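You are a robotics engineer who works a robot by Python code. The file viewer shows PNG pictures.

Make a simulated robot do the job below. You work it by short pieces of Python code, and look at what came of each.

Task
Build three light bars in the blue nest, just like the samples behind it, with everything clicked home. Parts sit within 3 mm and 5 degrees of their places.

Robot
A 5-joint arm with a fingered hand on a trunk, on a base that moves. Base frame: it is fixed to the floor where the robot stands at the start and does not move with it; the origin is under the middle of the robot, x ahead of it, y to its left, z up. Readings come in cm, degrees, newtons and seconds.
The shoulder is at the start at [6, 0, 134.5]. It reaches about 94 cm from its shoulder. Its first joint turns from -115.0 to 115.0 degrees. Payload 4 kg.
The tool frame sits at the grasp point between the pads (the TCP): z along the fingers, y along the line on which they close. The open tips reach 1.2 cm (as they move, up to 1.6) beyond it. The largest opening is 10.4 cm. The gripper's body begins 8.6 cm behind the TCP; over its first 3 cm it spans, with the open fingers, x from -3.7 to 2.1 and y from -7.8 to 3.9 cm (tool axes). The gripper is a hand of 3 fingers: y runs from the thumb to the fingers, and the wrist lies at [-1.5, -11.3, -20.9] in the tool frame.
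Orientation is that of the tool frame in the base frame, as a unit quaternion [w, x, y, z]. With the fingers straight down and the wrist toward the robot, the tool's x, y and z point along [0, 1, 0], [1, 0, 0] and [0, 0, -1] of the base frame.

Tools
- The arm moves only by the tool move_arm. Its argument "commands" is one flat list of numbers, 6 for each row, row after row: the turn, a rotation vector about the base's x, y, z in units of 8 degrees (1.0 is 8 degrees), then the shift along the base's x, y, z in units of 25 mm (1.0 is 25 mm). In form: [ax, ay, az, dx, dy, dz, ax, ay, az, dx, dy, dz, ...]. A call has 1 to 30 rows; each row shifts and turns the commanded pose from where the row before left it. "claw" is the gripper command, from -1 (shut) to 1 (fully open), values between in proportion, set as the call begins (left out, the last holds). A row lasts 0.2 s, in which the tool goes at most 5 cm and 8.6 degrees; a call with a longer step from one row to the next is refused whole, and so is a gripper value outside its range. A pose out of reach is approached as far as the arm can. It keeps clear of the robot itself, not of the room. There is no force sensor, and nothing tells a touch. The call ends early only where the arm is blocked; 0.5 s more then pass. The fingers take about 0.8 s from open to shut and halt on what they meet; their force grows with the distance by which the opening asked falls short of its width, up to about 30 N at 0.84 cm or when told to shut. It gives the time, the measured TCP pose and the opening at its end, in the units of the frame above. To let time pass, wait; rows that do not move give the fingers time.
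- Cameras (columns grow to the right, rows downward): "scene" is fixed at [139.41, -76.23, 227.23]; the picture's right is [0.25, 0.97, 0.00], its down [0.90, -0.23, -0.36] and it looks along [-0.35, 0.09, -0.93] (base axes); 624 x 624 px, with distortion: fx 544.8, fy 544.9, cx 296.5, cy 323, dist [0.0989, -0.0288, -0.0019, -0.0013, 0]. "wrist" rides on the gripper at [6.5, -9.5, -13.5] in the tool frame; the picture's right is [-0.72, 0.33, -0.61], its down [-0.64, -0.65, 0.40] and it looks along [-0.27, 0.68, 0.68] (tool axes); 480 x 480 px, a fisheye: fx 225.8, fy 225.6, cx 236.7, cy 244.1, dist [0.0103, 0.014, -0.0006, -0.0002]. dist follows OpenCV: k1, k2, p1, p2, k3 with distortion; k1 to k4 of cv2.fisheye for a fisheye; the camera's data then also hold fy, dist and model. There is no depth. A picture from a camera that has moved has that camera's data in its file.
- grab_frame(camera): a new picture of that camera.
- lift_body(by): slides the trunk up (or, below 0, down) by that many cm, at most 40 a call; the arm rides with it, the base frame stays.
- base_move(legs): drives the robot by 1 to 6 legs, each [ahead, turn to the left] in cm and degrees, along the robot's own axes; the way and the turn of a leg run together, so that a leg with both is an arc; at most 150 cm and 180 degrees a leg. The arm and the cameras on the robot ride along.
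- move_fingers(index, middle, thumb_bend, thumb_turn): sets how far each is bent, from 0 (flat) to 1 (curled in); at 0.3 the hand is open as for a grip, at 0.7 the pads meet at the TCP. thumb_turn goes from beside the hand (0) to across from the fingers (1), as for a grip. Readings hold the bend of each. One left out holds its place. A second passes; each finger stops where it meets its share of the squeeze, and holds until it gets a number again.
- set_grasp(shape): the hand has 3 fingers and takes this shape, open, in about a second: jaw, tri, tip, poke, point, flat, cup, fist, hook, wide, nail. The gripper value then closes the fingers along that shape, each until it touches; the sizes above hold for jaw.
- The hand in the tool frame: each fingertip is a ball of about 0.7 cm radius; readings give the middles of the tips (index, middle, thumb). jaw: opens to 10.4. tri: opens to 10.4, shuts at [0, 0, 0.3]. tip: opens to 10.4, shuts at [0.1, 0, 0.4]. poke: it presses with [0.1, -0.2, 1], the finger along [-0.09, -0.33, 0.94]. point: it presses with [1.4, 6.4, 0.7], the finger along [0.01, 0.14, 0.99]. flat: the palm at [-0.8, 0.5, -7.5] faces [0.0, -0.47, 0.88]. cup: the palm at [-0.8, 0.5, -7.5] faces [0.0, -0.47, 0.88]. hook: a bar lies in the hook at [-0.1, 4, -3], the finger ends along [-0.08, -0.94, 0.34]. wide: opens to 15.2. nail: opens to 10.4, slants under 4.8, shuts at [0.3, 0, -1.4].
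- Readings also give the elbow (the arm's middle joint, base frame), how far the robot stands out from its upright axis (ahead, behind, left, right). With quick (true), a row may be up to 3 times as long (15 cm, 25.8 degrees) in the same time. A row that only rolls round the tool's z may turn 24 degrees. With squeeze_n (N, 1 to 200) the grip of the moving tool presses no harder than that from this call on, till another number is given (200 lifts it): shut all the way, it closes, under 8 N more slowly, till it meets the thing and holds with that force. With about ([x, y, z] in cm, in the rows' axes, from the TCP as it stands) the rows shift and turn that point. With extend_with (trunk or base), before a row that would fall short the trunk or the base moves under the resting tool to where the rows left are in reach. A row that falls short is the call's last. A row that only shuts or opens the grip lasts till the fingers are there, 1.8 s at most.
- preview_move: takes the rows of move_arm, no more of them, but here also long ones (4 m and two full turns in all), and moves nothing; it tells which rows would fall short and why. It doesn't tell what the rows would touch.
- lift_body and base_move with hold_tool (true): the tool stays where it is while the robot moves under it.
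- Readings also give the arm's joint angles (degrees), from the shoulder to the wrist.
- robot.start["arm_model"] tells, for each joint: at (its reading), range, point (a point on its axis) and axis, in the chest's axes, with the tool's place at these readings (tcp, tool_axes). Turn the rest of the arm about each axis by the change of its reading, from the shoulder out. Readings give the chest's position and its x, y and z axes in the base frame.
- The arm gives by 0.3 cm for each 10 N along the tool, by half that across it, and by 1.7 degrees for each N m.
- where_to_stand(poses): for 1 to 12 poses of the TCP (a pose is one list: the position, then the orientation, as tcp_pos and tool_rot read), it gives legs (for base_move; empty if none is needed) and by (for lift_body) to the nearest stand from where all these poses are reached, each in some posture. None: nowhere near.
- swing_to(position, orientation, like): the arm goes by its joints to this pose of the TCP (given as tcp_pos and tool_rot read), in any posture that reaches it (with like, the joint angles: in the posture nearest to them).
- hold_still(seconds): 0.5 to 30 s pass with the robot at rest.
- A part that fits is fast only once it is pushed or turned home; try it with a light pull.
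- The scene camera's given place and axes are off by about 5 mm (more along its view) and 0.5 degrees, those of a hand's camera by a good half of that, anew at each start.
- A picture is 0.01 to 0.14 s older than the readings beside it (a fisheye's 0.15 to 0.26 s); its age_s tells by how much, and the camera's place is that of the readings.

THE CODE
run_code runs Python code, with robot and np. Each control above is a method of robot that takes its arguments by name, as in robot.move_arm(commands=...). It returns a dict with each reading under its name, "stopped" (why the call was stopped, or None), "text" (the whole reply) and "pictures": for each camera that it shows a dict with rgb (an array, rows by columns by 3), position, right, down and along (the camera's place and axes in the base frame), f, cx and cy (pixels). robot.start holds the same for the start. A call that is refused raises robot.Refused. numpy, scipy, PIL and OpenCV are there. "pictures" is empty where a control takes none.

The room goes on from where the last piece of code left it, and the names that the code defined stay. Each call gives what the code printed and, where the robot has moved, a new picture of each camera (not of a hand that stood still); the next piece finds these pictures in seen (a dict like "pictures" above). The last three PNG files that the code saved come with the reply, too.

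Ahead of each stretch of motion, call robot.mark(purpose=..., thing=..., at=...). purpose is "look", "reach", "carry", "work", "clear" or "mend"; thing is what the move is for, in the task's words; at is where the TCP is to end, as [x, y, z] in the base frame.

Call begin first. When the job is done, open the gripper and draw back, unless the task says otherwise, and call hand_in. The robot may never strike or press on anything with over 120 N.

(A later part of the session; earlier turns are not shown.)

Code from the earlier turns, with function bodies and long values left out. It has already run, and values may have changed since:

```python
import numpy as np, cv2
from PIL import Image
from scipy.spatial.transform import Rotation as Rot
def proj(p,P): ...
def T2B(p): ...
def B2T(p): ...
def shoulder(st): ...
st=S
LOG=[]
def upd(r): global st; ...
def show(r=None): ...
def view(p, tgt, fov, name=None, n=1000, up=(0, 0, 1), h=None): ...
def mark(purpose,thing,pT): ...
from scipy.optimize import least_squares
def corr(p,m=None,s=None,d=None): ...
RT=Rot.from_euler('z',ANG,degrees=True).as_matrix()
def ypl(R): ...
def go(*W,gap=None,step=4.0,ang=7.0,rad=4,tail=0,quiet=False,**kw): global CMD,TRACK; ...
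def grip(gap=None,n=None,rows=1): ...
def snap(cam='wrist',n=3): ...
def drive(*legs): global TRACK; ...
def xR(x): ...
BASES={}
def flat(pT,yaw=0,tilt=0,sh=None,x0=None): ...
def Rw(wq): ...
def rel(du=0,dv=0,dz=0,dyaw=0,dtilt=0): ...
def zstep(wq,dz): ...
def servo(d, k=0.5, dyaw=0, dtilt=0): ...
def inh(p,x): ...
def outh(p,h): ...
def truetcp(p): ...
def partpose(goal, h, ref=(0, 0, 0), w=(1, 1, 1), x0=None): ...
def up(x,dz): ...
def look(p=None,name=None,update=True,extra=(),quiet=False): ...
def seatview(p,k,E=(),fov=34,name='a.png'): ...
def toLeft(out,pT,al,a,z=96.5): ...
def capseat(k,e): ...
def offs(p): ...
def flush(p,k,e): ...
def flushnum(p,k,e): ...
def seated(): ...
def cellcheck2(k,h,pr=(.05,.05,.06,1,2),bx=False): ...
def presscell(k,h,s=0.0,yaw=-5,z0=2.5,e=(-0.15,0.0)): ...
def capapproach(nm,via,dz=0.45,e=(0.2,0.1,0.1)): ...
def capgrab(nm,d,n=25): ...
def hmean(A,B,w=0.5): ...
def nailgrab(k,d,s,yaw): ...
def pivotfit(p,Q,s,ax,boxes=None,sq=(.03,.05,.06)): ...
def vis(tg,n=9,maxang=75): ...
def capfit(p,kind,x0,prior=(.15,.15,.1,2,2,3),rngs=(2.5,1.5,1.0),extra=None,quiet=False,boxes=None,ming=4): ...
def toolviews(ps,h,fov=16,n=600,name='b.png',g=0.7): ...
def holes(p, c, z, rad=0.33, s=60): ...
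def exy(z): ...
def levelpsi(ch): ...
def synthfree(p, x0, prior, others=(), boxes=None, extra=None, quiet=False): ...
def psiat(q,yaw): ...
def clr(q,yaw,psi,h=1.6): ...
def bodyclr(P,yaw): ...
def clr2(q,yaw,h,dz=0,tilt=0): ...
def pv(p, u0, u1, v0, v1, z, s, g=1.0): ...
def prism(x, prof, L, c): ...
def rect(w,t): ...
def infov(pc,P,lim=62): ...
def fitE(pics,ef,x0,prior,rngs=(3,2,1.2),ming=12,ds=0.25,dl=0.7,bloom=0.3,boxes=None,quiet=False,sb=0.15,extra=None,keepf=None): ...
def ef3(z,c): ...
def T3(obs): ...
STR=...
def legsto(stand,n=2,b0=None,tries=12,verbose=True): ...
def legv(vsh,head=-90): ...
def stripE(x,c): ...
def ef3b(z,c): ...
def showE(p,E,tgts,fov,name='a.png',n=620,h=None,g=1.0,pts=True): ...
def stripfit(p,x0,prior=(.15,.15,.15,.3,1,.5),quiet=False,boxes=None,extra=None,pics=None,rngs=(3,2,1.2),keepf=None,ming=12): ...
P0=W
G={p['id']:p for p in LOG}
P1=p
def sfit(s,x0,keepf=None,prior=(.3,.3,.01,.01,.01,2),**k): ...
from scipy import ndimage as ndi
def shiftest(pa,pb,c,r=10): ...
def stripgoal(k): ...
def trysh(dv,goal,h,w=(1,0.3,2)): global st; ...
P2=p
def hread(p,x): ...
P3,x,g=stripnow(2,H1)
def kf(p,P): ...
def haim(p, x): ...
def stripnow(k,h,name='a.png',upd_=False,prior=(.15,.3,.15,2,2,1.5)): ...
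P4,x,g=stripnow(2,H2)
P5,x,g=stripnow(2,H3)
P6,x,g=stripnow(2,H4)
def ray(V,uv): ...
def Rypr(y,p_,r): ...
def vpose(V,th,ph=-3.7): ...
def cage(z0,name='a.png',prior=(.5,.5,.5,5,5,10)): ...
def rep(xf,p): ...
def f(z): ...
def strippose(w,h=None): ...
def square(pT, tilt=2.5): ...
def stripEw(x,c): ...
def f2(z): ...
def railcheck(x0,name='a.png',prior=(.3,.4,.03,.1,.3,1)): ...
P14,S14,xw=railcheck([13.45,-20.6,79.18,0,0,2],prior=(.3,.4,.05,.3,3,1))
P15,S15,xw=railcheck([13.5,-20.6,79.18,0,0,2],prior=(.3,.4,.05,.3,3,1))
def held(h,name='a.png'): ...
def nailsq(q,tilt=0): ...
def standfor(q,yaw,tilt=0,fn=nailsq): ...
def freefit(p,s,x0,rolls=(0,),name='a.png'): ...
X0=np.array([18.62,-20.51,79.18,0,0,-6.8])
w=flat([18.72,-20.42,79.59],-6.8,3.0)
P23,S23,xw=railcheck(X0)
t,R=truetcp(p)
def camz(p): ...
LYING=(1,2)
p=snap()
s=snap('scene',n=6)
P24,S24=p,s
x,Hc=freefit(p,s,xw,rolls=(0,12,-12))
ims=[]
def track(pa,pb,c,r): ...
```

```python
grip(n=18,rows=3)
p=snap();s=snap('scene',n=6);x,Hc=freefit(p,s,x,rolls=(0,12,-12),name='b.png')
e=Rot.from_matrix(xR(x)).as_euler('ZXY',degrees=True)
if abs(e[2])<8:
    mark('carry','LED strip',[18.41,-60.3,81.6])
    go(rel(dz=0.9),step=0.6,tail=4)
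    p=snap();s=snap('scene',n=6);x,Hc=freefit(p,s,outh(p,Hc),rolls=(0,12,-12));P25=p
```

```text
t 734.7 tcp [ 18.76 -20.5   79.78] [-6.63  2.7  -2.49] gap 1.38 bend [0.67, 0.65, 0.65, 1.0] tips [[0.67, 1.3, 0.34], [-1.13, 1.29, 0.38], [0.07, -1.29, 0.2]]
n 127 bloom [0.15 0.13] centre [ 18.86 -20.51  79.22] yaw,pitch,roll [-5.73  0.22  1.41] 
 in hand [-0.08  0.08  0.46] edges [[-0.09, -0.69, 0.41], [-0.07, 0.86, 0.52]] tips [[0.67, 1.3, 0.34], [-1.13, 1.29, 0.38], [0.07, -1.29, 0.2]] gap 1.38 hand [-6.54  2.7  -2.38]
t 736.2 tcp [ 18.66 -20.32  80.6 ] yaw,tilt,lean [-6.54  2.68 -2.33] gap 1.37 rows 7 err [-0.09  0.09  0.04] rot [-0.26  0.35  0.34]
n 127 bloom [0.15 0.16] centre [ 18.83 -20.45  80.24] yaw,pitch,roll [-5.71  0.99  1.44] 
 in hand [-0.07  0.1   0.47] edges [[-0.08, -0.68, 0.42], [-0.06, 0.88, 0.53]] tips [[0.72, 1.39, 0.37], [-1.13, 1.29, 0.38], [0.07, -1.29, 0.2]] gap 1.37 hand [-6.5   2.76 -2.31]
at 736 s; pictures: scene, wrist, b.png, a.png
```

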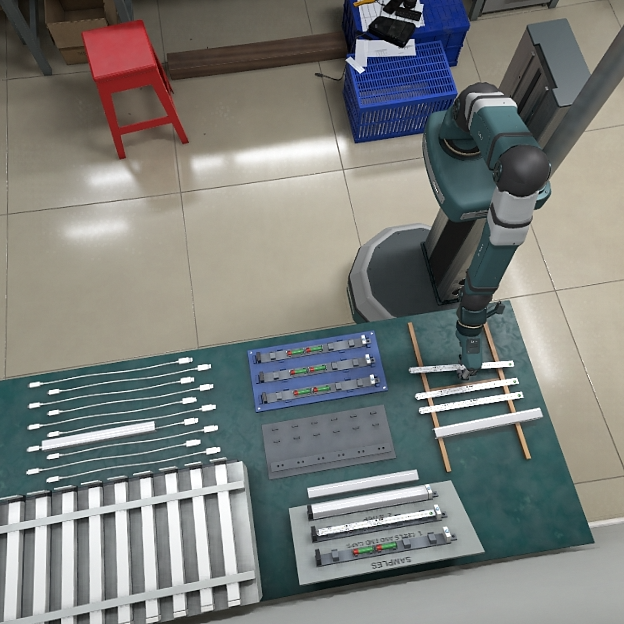

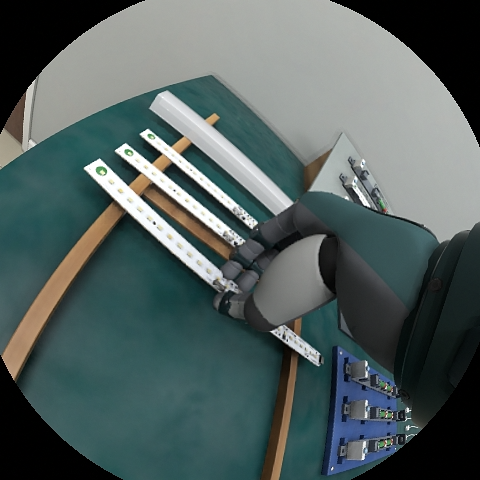

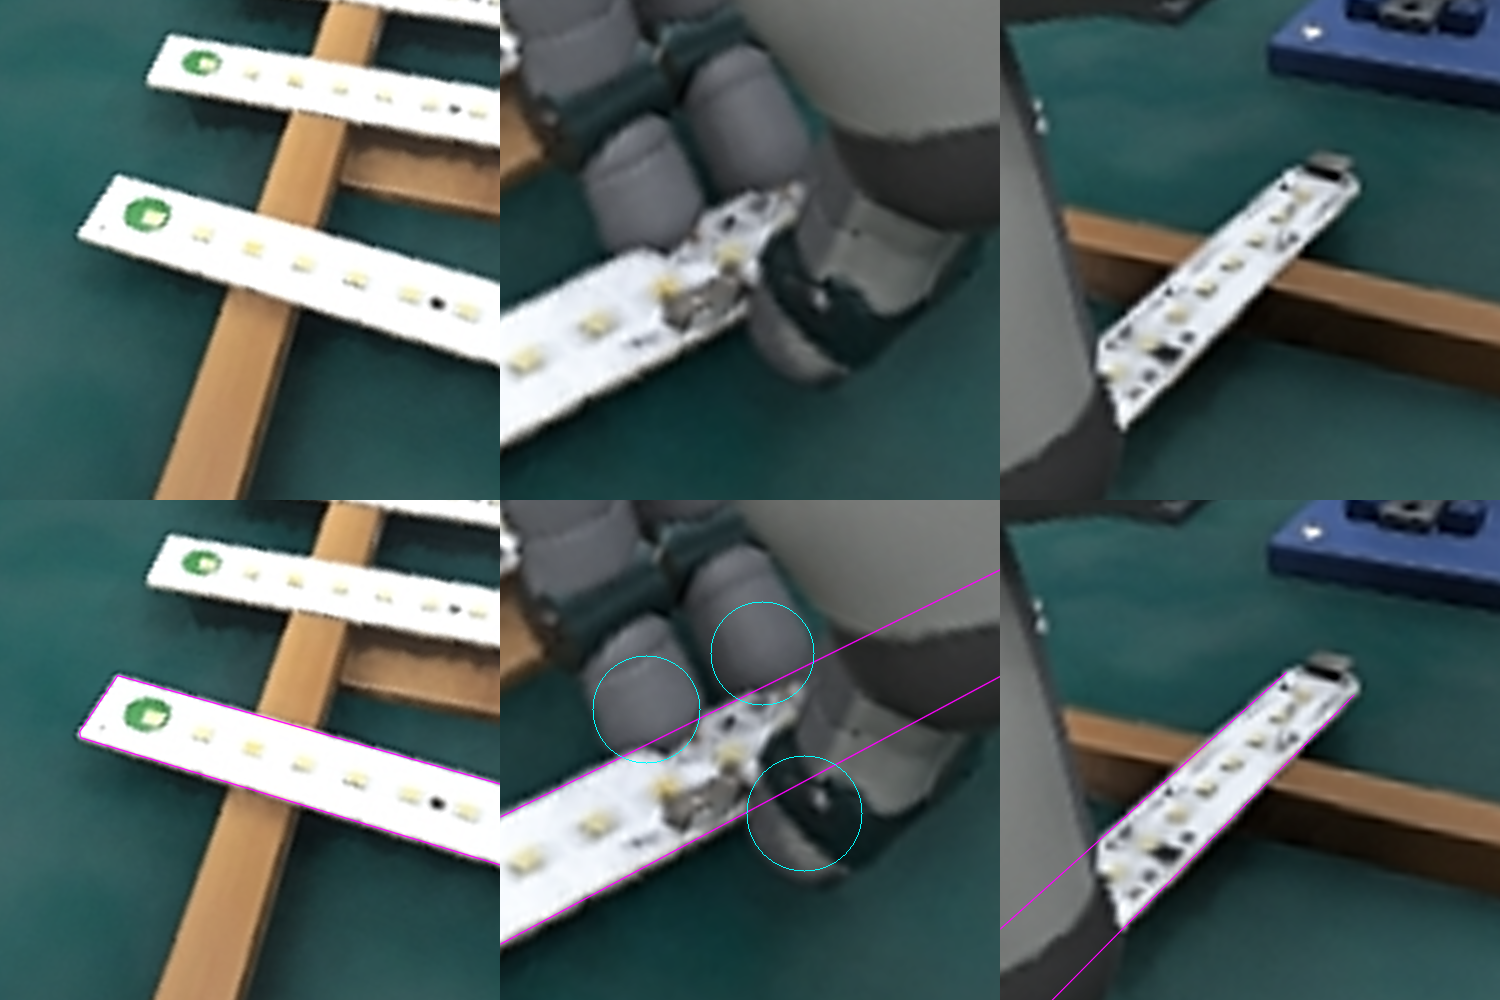

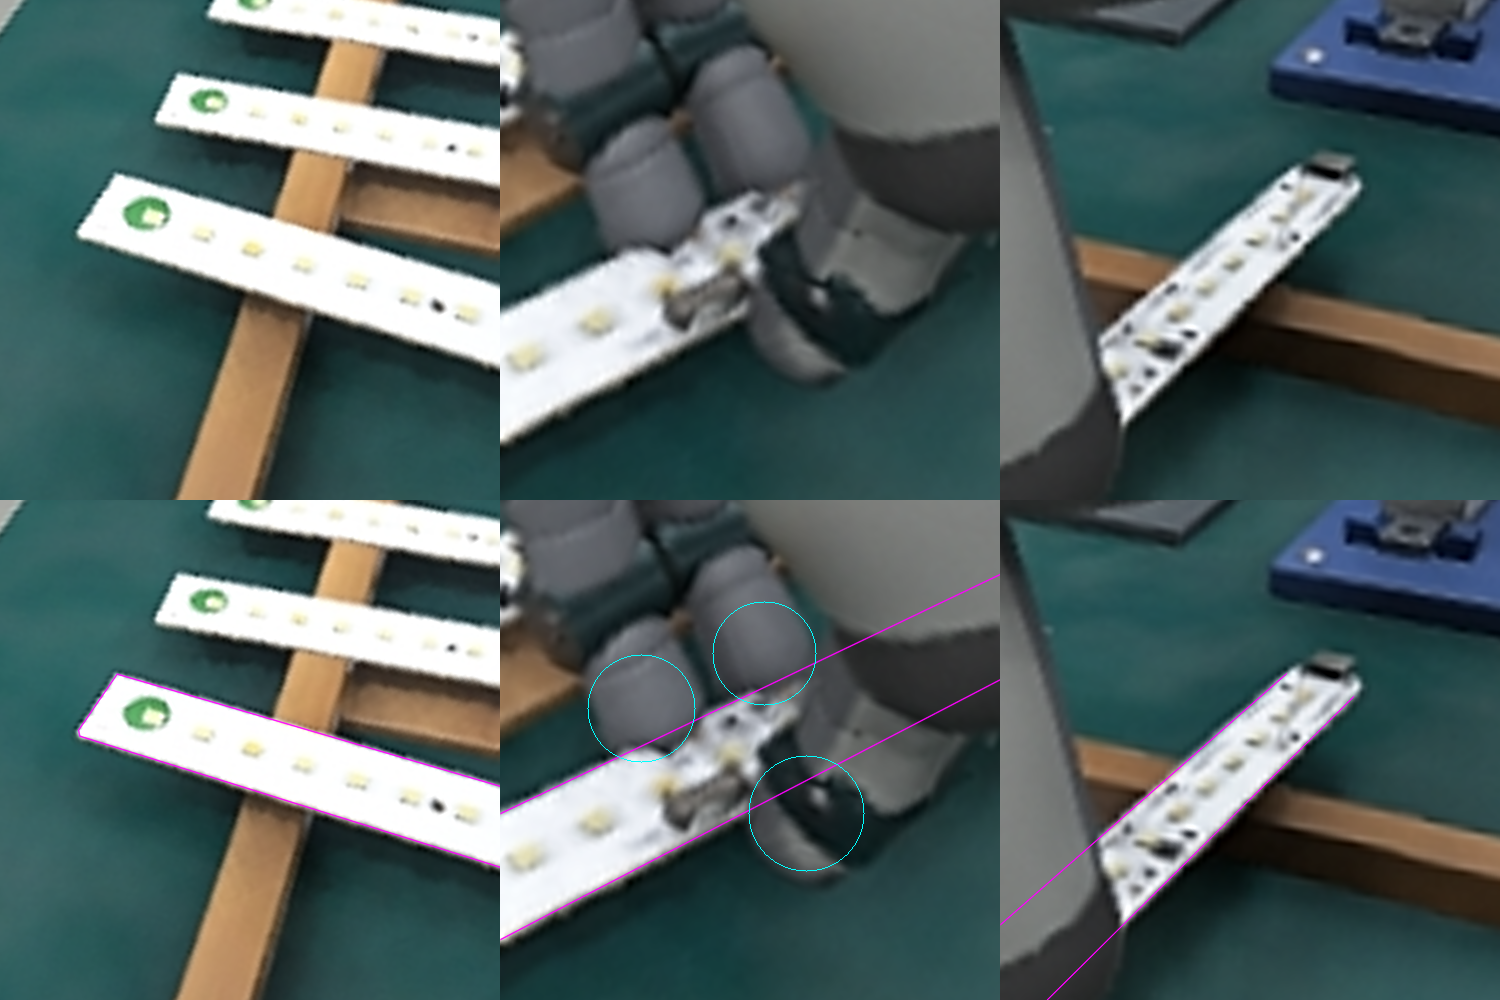

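```python
go(rel(dz=3.2,du=-0.3),step=1.6,tail=1)
p=snap();s=snap('scene',n=6);x,Hd=freefit(p,s,outh(p,Hc),rolls=(0,));P26=p
sv=B2T(shoulder(st))[1]
for vs in(-58,-59,-60,-61,-62,-63):
    q,e=trysh(vs-sv,stripgoal(2),Hd);print(vs,np.round(q,2),e)
```

```text
t 737.4 tcp [ 18.61 -20.43  83.82] yaw,tilt,lean [-6.88  2.84 -2.15] gap 1.26 rows 5 err [ 0.15 -0.02  0.06] rot [-0.05  0.17  0.01]
n 121 bloom [0.15 0.13] centre [ 18.64 -20.44  83.33] yaw,pitch,roll [-6.87  1.01  1.  ] 
 in hand [-0.02  0.1   0.53] edges [[-0.03, -0.68, 0.48], [-0.02, 0.88, 0.58]] tips [[0.6, 1.21, 0.3], [-1.13, 1.29, 0.38], [0.07, -1.29, 0.2]] gap 1.26 hand [-6.89  2.78 -2.2 ]
-58 [ 18.28 -15.18  81.16  40.9    4.87] [ 0.02 -0.01  0.  ]
-59 [ 18.27 -14.19  81.16  41.22   3.75] [ 0.74 -0.37  0.15]
-60 [ 18.27 -13.2   81.16  41.21   2.63] [ 1.48 -0.4   0.29]
-61 [ 18.28 -12.21  81.16  40.88   1.51] [ 2.22 -0.08  0.44]
-62 [ 18.28 -11.21  81.16  40.21   0.4 ] [2.95 0.58 0.58]
-63 [ 18.29 -10.22  81.16  39.24  -0.71] [3.65 1.56 0.7 ]
at 737 s; pictures: scene, wrist, a.png
```

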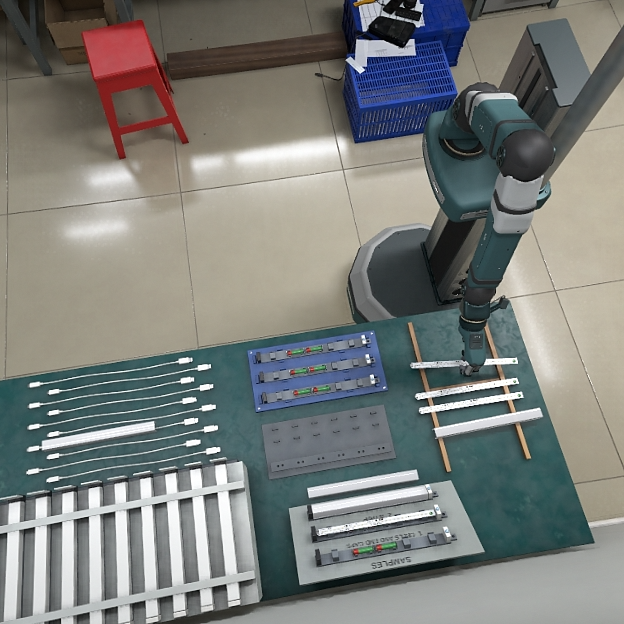

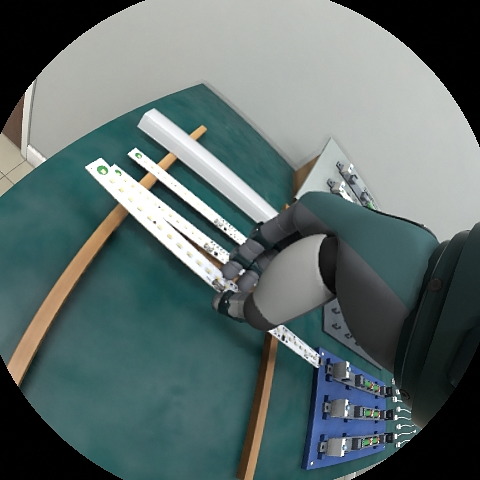

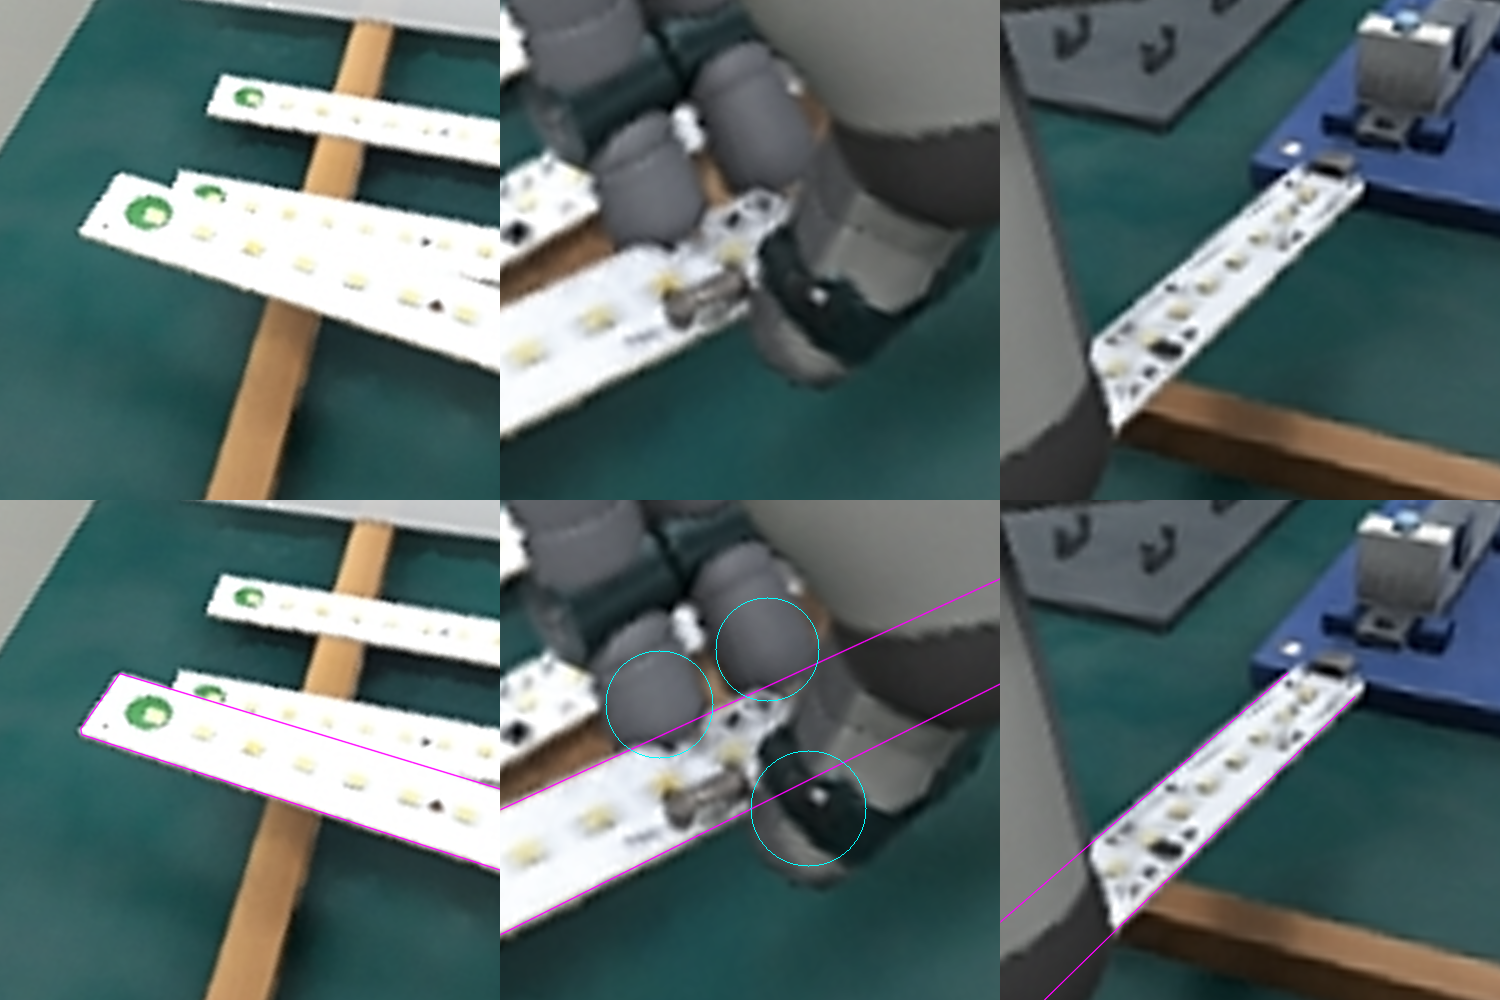

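```python
def track(pa,pb,c,r,rng=4):
    a=pa['rgb'].astype(np.float32);b=pb['rgb'].astype(np.float32);Y,X=np.mgrid[-r:r+1,-r:r+1].astype(np.float32);m=X**2+Y**2<=r*r
    sa=[ndi.spline_filter(ndi.gaussian_filter(a[...,k],0.6)) for k in range(3)];sb=[ndi.spline_filter(ndi.gaussian_filter(b[...,k],0.6)) for k in range(3)]
    def g(S,d):
        A=np.array([ndi.map_coordinates(s_,[Y[m]+c[1]+d[1],X[m]+c[0]+d[0]],order=3,prefilter=False) for s_ in S]);A=A-A.mean(1,keepdims=True);return (A/A.std()).ravel()
    A=g(sa,(0,0));d0=max(((A*g(sb,(dx,dy))).mean(),dx,dy) for dx in np.arange(-rng,rng+.1,.5) for dy in np.arange(-rng,rng+.1,.5))
    r_=least_squares(lambda d:g(sb,d)-A,np.array(d0[1:])+0.01);return np.round(np.r_[r_.x,(A*g(sb,r_.x)).mean()],2)
G={p['id']:p for p in LOG}
seq=[p for p in LOG if p['id'][0]=='W' and int(p['id'][1:])>=247];xr=outh(P24,Hc)
cc=proj(corr(P25),T2B(outh(P25,Hc)[:3]+xR(outh(P25,Hc))@[-0.15,1.3,0.15]));print(cc)
for p_ in seq: print(p_['id'],p_['st']['clock'],p_['st']['finger_gap'],'can',track(P25,p_,cc,5),'dot',track(P25,p_,(102,171),5),'thumb',track(P25,p_,(229,305),6),'index',track(P25,p_,(236,258),5),'mid',track(P25,p_,(251,277),5))
print('first grip')
for p_ in (P0,P1,P2,P3,P4,P5): print(p_['id'],p_['st']['clock'],p_['st']['finger_gap'],'can',track(P25,p_,cc,5),'dot',track(P25,p_,(102,171),5,9),'thumb',track(P25,p_,(229,305),6),'index',track(P25,p_,(236,258),5),'mid',track(P25,p_,(251,277),5))
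for p_ in (P14,P15): print(p_['id'],p_['st']['clock'],p_['st']['finger_gap'],'can',track(P25,p_,cc,5),'thumb',track(P25,p_,(229,305),6),'index',track(P25,p_,(236,258),5),'mid',track(P25,p_,(251,277),5))
```

```text
[217.38 279.32]
W247 733.9 1.53 can [-0.04 -0.33  0.99] dot [ 4.53 -0.68  0.97] thumb [-1.09  0.66  0.99] index [1.39 0.26 0.97] mid [0.93 0.35 0.99]
W249 734.7 1.38 can [-0.06  0.12  0.99] dot [-0.79  1.52  0.98] thumb [-0.2   0.33  0.99] index [0.21 0.09 0.98] mid [0.27 0.31 1.  ]
W251 736.2 1.37 can [ 0. -0.  1.] dot [0. 0. 1.] thumb [ 0. -0.  1.] index [ 0. -0.  1.] mid [-0.  0.  1.]
W253 737.4 1.26 can [-0.44 -0.11  0.98] dot [ 1.01 -0.78  0.99] thumb [-0.78 -0.24  0.99] index [0.98 0.6  0.94] mid [-0.14  0.27  0.99]
first grip
W194 670.1 0.95 can [0.24 0.95 0.98] dot [2.71 4.31 0.97] thumb [-0.95 -0.5   0.98] index [-0.05  2.57  0.98] mid [-0.06  1.81  0.98]
W196 671.4 0.91 can [0.1  1.14 0.99] dot [2.75 5.35 0.97] thumb [-0.77 -0.89  0.99] index [0.79 3.44 0.94] mid [-0.68  1.24  0.97]
W198 673.9 0.91 can [0.59 1.83 0.97] dot [0.46 7.03 0.97] thumb [-0.39 -0.11  0.96] index [-0.04  2.96  0.98] mid [-0.49  1.12  0.94]
W199 675.2 0.91 can [0.59 2.18 0.98] dot [-1.26  8.23  0.98] thumb [-0.02  0.26  0.98] index [0.26 3.38 0.97] mid [-0.29  1.18  0.93]
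W201 675.9 0.89 can [0.54 2.22 0.98] dot [-1.24  8.34  0.97] thumb [0.   0.19 0.97] index [0.24 3.38 0.97] mid [-0.35  1.01  0.9 ]
W203 676.6 0.82 can [0.29 2.72 0.98] dot [-1.72  8.94  0.97] thumb [-0.39 -0.06  0.96] index [-1.07  2.91  0.95] mid [-0.42  1.13  0.9 ]
W224 698.1 1.39 can [-2.1   2.79  0.98] thumb [-0.97  0.57  0.99] index [1.54 1.03 0.95] mid [-0.24 -1.04  0.95]
W226 700.8 1.44 can [0.3  0.27 0.99] thumb [-0.53 -0.12  0.99] index [ 1.56 -0.29  0.96] mid [-0.06 -1.04  0.96]
at 737 s; pictures: none, as the robot has not moved
```

```python
L=legv(-58.0);print(L);drive(L)
p=snap();look(p,update=False);s=snap('scene',n=6);x,He=freefit(p,s,outh(p,Hd),rolls=(0,));P27=p
print('can',track(P25,p,cc,5),'dot',track(P25,p,(102,171),5,6))
g=stripgoal(2);q=partpose(up(g,1.75),He,w=(0.3,0.3,2));print(np.round(q,2),partpose.err)
```

```text
[45.1701950717615, 0.030000000000001137]
t 740.0 tcpT [ 18.39 -66.29  83.68] al,th,ph,off [-9.68 39.8   3.14 -0.07] gap 1.26 shT [-34.96 -58.49 118.45] head -90.33 q [-80.5, 50.1, 0.0, 114.3, 0.0, -24.2, -3.3]
W255 d [ 0.14  0.53  0.06 -0.04  0.01  0.07] sd [0.01 0.01 0.01] holes 0 mad 0.07 bases [[6.79, -60.54, 0.04], [12.59, -60.54, 0.06], [18.5, -60.63, 0.02]]
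   true tcp [ 18.44 -65.75  83.86] true-aim [0.1  0.5  0.07] ypl [-7.11  2.79 -2.02]
n 120 bloom [0.15 0.15] centre [ 18.57 -65.79  83.33] yaw,pitch,roll [-7.21  1.09  1.  ] 
 in hand [-0.    0.11  0.53] edges [[-0.0, -0.67, 0.48], [-0.0, 0.89, 0.58]] tips [[0.6, 1.21, 0.3], [-1.13, 1.29, 0.38], [0.07, -1.29, 0.2]] gap 1.26 hand [-7.11  2.79 -2.02]
can [-0.39 -0.07  0.98] dot [ 1.03 -0.78  0.98]
[ 18.27 -60.38  82.91  40.9    4.42] [ 0.21 -0.01  0.  ]
at 740 s; pictures: scene, wrist, a.png
```

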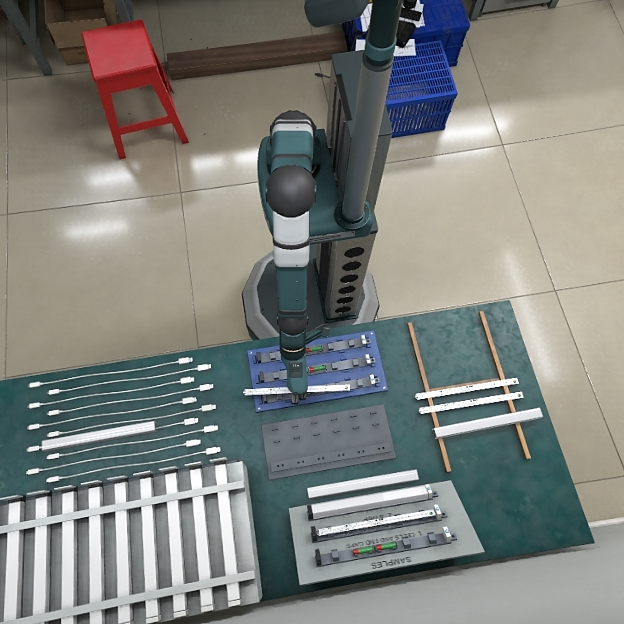

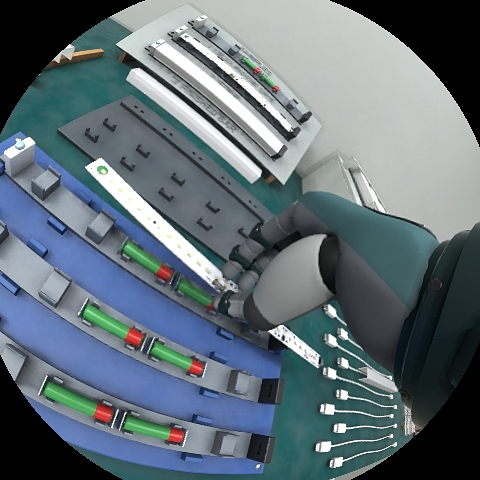

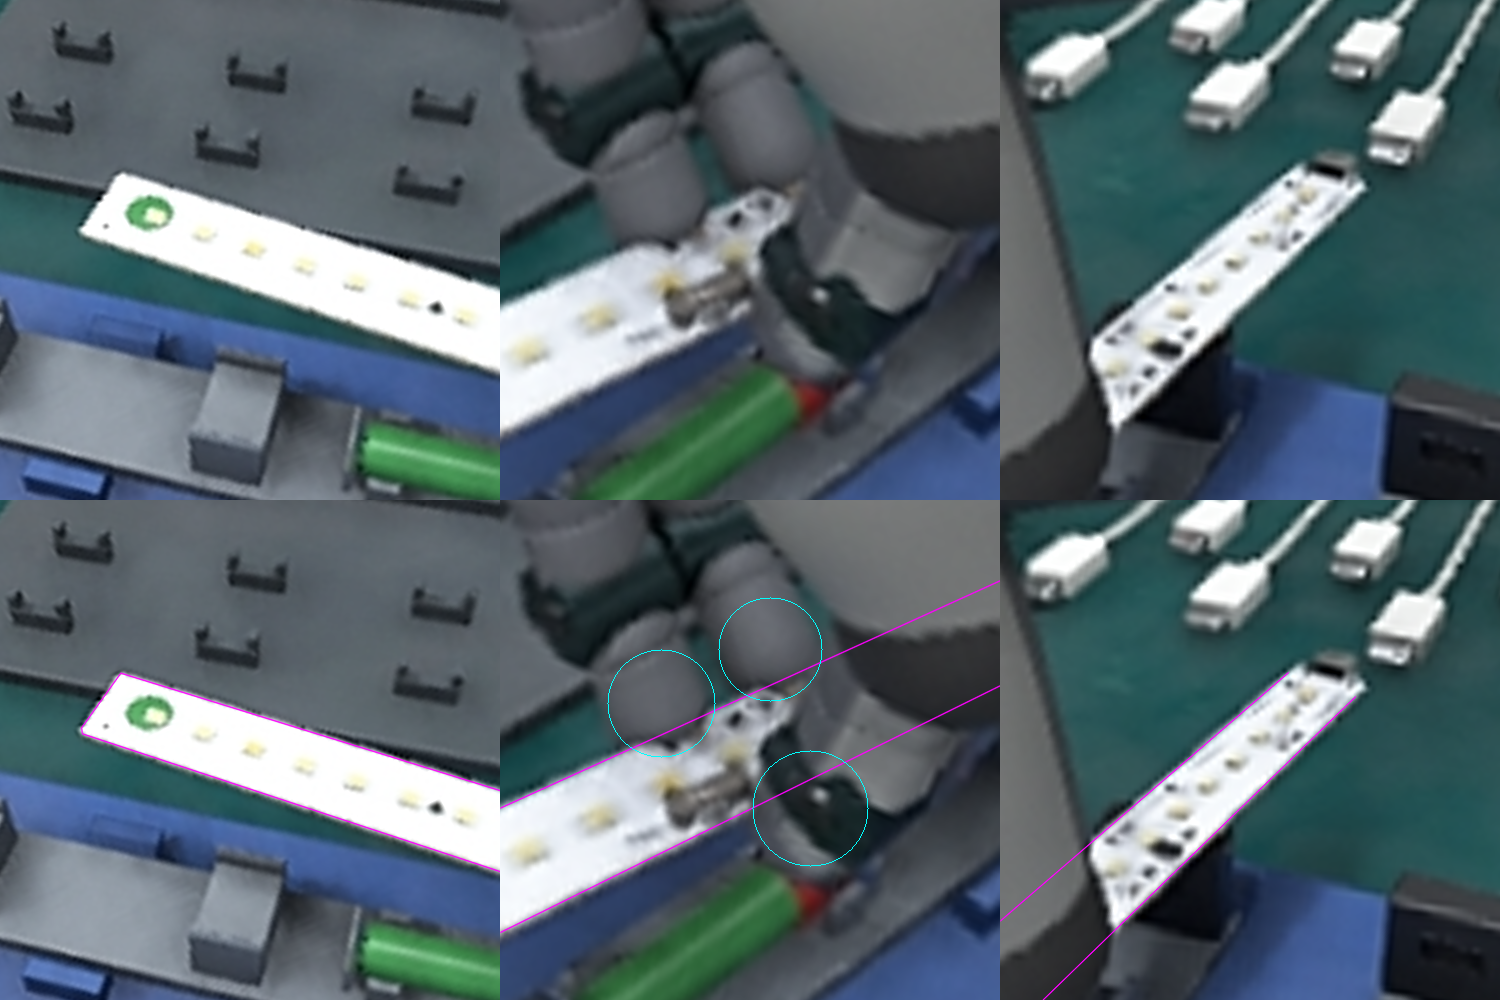

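```python
upd(robot.hold_still(seconds=0.5));show()
g=stripgoal(2);g[0]=18.44;q=partpose(up(g,1.7),He,w=(0.3,0.3,2));print(np.round(q,2),partpose.err)
go(zstep(q,0.7),q,step=2.5,rad=0.7,tail=2)
P28,x,g=stripnow(2,He);print('can',track(P25,P28,cc,5),'dot',track(P25,P28,(102,171),5,6))
```

```text
t 740.5 tcpT [ 18.33 -66.35  83.75] al,th,ph,off [-9.98 39.87  3.26  0.15] gap 1.26 shT [-35.05 -58.34 118.52] head -90.33 q [-80.5, 50.1, 0.0, 114.2, 0.0, -24.2, -3.3]
[ 18.3  -60.38  82.86  40.9    4.6 ] [ 0.09 -0.01  0.  ]
t 741.8 tcp [ 18.32 -60.44  82.78] yaw,tilt,lean [-0.    3.95 -2.99] gap 1.26 rows 6 err [ 0.02 -0.07 -0.08] rot [ 0.03 -0.15 -0.19]
W257 d [ 0.13 -0.1   0.08  0.03  0.02  0.13] sd [0.01 0.02 0.01] holes 0 mad 0.07 bases [[6.8, -60.53, 0.05], [12.59, -60.52, 0.01], [18.48, -60.52, 0.02]]
   true tcp [ 18.38 -60.45  82.81] true-aim [ 0.08 -0.08 -0.06] ypl [ 0.11  3.92 -2.99]
fit [ 18.47 -60.55  82.36   0.24   0.21   0.03] 
 sd [0.01 0.02 0.02 0.09 0.96 0.07] bloom [0.16 0.11] n [64, 61] mad 0.08
pred-g [ 0.04 -0.13  1.65  0.12 -0.13 -0.05] 
wrist-g [ 0.04 -0.17  1.65  0.45 -0.22  0.18] 
err  [-0.01 -0.2   1.72  0.24  0.21  0.01] tips [[0.6, 1.21, 0.3], [-1.13, 1.29, 0.38], [0.07, -1.29, 0.2]]
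  at post -11.05 [-0.01 -0.19  1.67]
  at post 5.57 [-0.01 -0.2   1.74]
  at post 11.58 [-0.02 -0.2   1.77]
can [-0.33 -0.09  0.98] dot [ 1.13 -0.93  0.98]
at 742 s; pictures: scene, wrist, a.png
```

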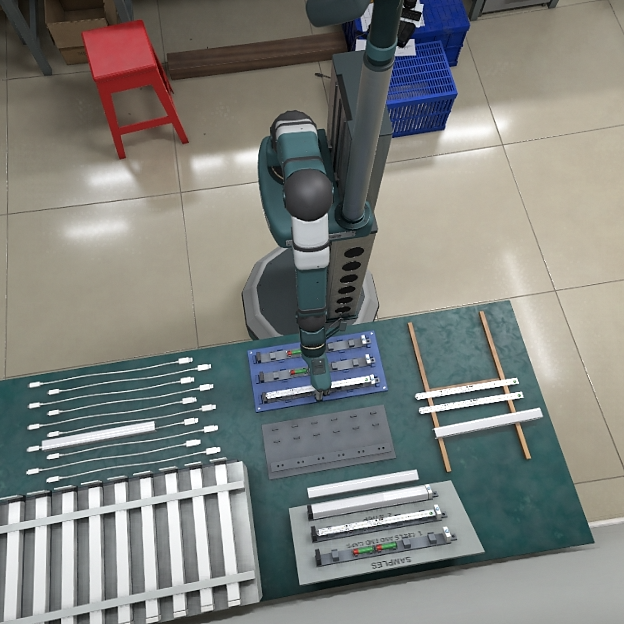

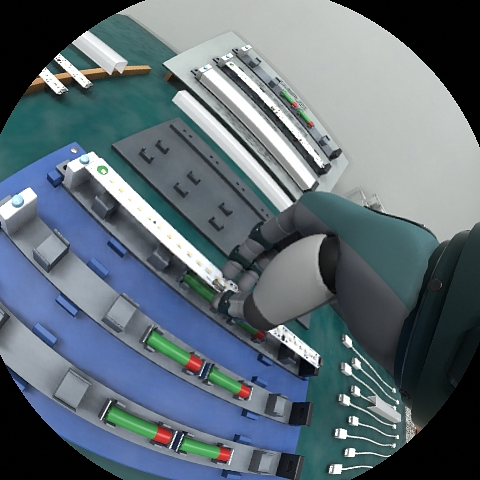

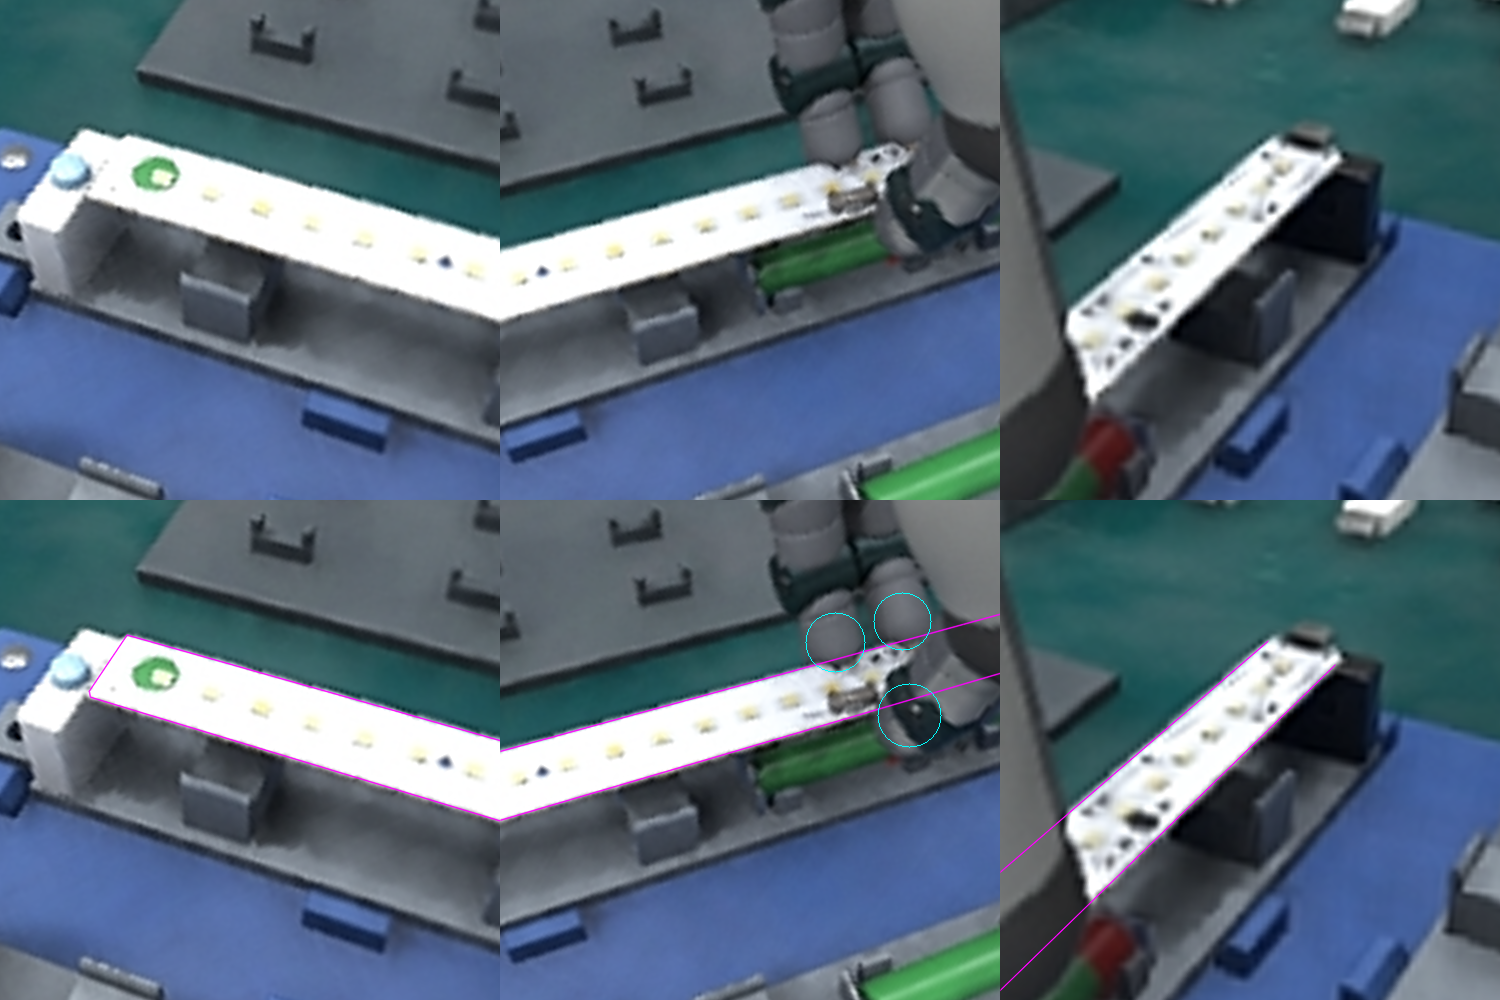

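```python
Hf=inh(P28,x)
go(servo([0.0,0.17,-0.3]),servo([0.0,0.17,-0.9]),step=0.6,rad=0.1,tail=2)
P29,x,g=stripnow(2,Hf);print('can',track(P25,P29,cc,5),'dot',track(P25,P29,(102,171),5,6))
def postviews(ps,k,name='b.png',wid=4.0):
    ims=[]
    for p in ps:
        pc=corr(p);row=[]
        for y in (11.58,5.57,-11.05):
            tg=BASES[k][:3]+[0,y,1.3];d=np.linalg.norm(B2T(pc['position'])-tg);V=view(pc,tg,np.degrees(2*np.arctan(wid/2/d)),n=500,h=420);o=((V['rgb']/255.)**0.75*255).astype(np.uint8);cv2.putText(o,p['id'],(5,20),0,0.6,(255,0,255),2);row.append(o)
        ims.append(np.hstack(row))
    Image.fromarray(np.vstack(ims)).save(name)
postviews([P6,P5,P29],2)
```

```text
t 742.9 tcp [ 18.39 -60.28  81.85] yaw,tilt,lean [ 0.08  4.02 -2.9 ] gap 1.26 rows 5 err [ 0.07 -0.04 -0.08] rot [-0.01 -0.22 -0.11]
W259 d [-0.01  0.02  0.01  0.01 -0.03  0.08] sd [0.01 0.02 0.01] holes 0 mad 0.08 bases [[6.8, -60.53, 0.05], [12.59, -60.52, 0.06], [18.48, -60.54, 0.02]]
   true tcp [ 18.36 -60.19  81.93] true-aim [0.05 0.04 0.02] ypl [ 0.15  3.91 -2.85]
fit [ 18.43 -60.28  81.49   0.32   0.02   0.06] 
 sd [0.01 0.02 0.02 0.1  0.96 0.07] bloom [0.15 0.1 ] n [66, 59] mad 0.08
pred-g [-0.03  0.08  0.84  0.38  0.22  0.06] 
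wrist-g [-0.03  0.08  0.84  0.54 -0.03  0.22] 
err  [-0.04  0.09  0.85  0.32  0.02  0.04] tips [[0.6, 1.21, 0.3], [-1.13, 1.29, 0.38], [0.07, -1.29, 0.2]]
  at post -11.05 [-0.03  0.09  0.79]
  at post 5.57 [-0.05  0.09  0.88]
  at post 11.58 [-0.05  0.09  0.92]
can [-0.33 -0.06  0.98] dot [ 1.05 -0.83  0.98]
at 743 s; pictures: scene, wrist, a.png, b.png
```

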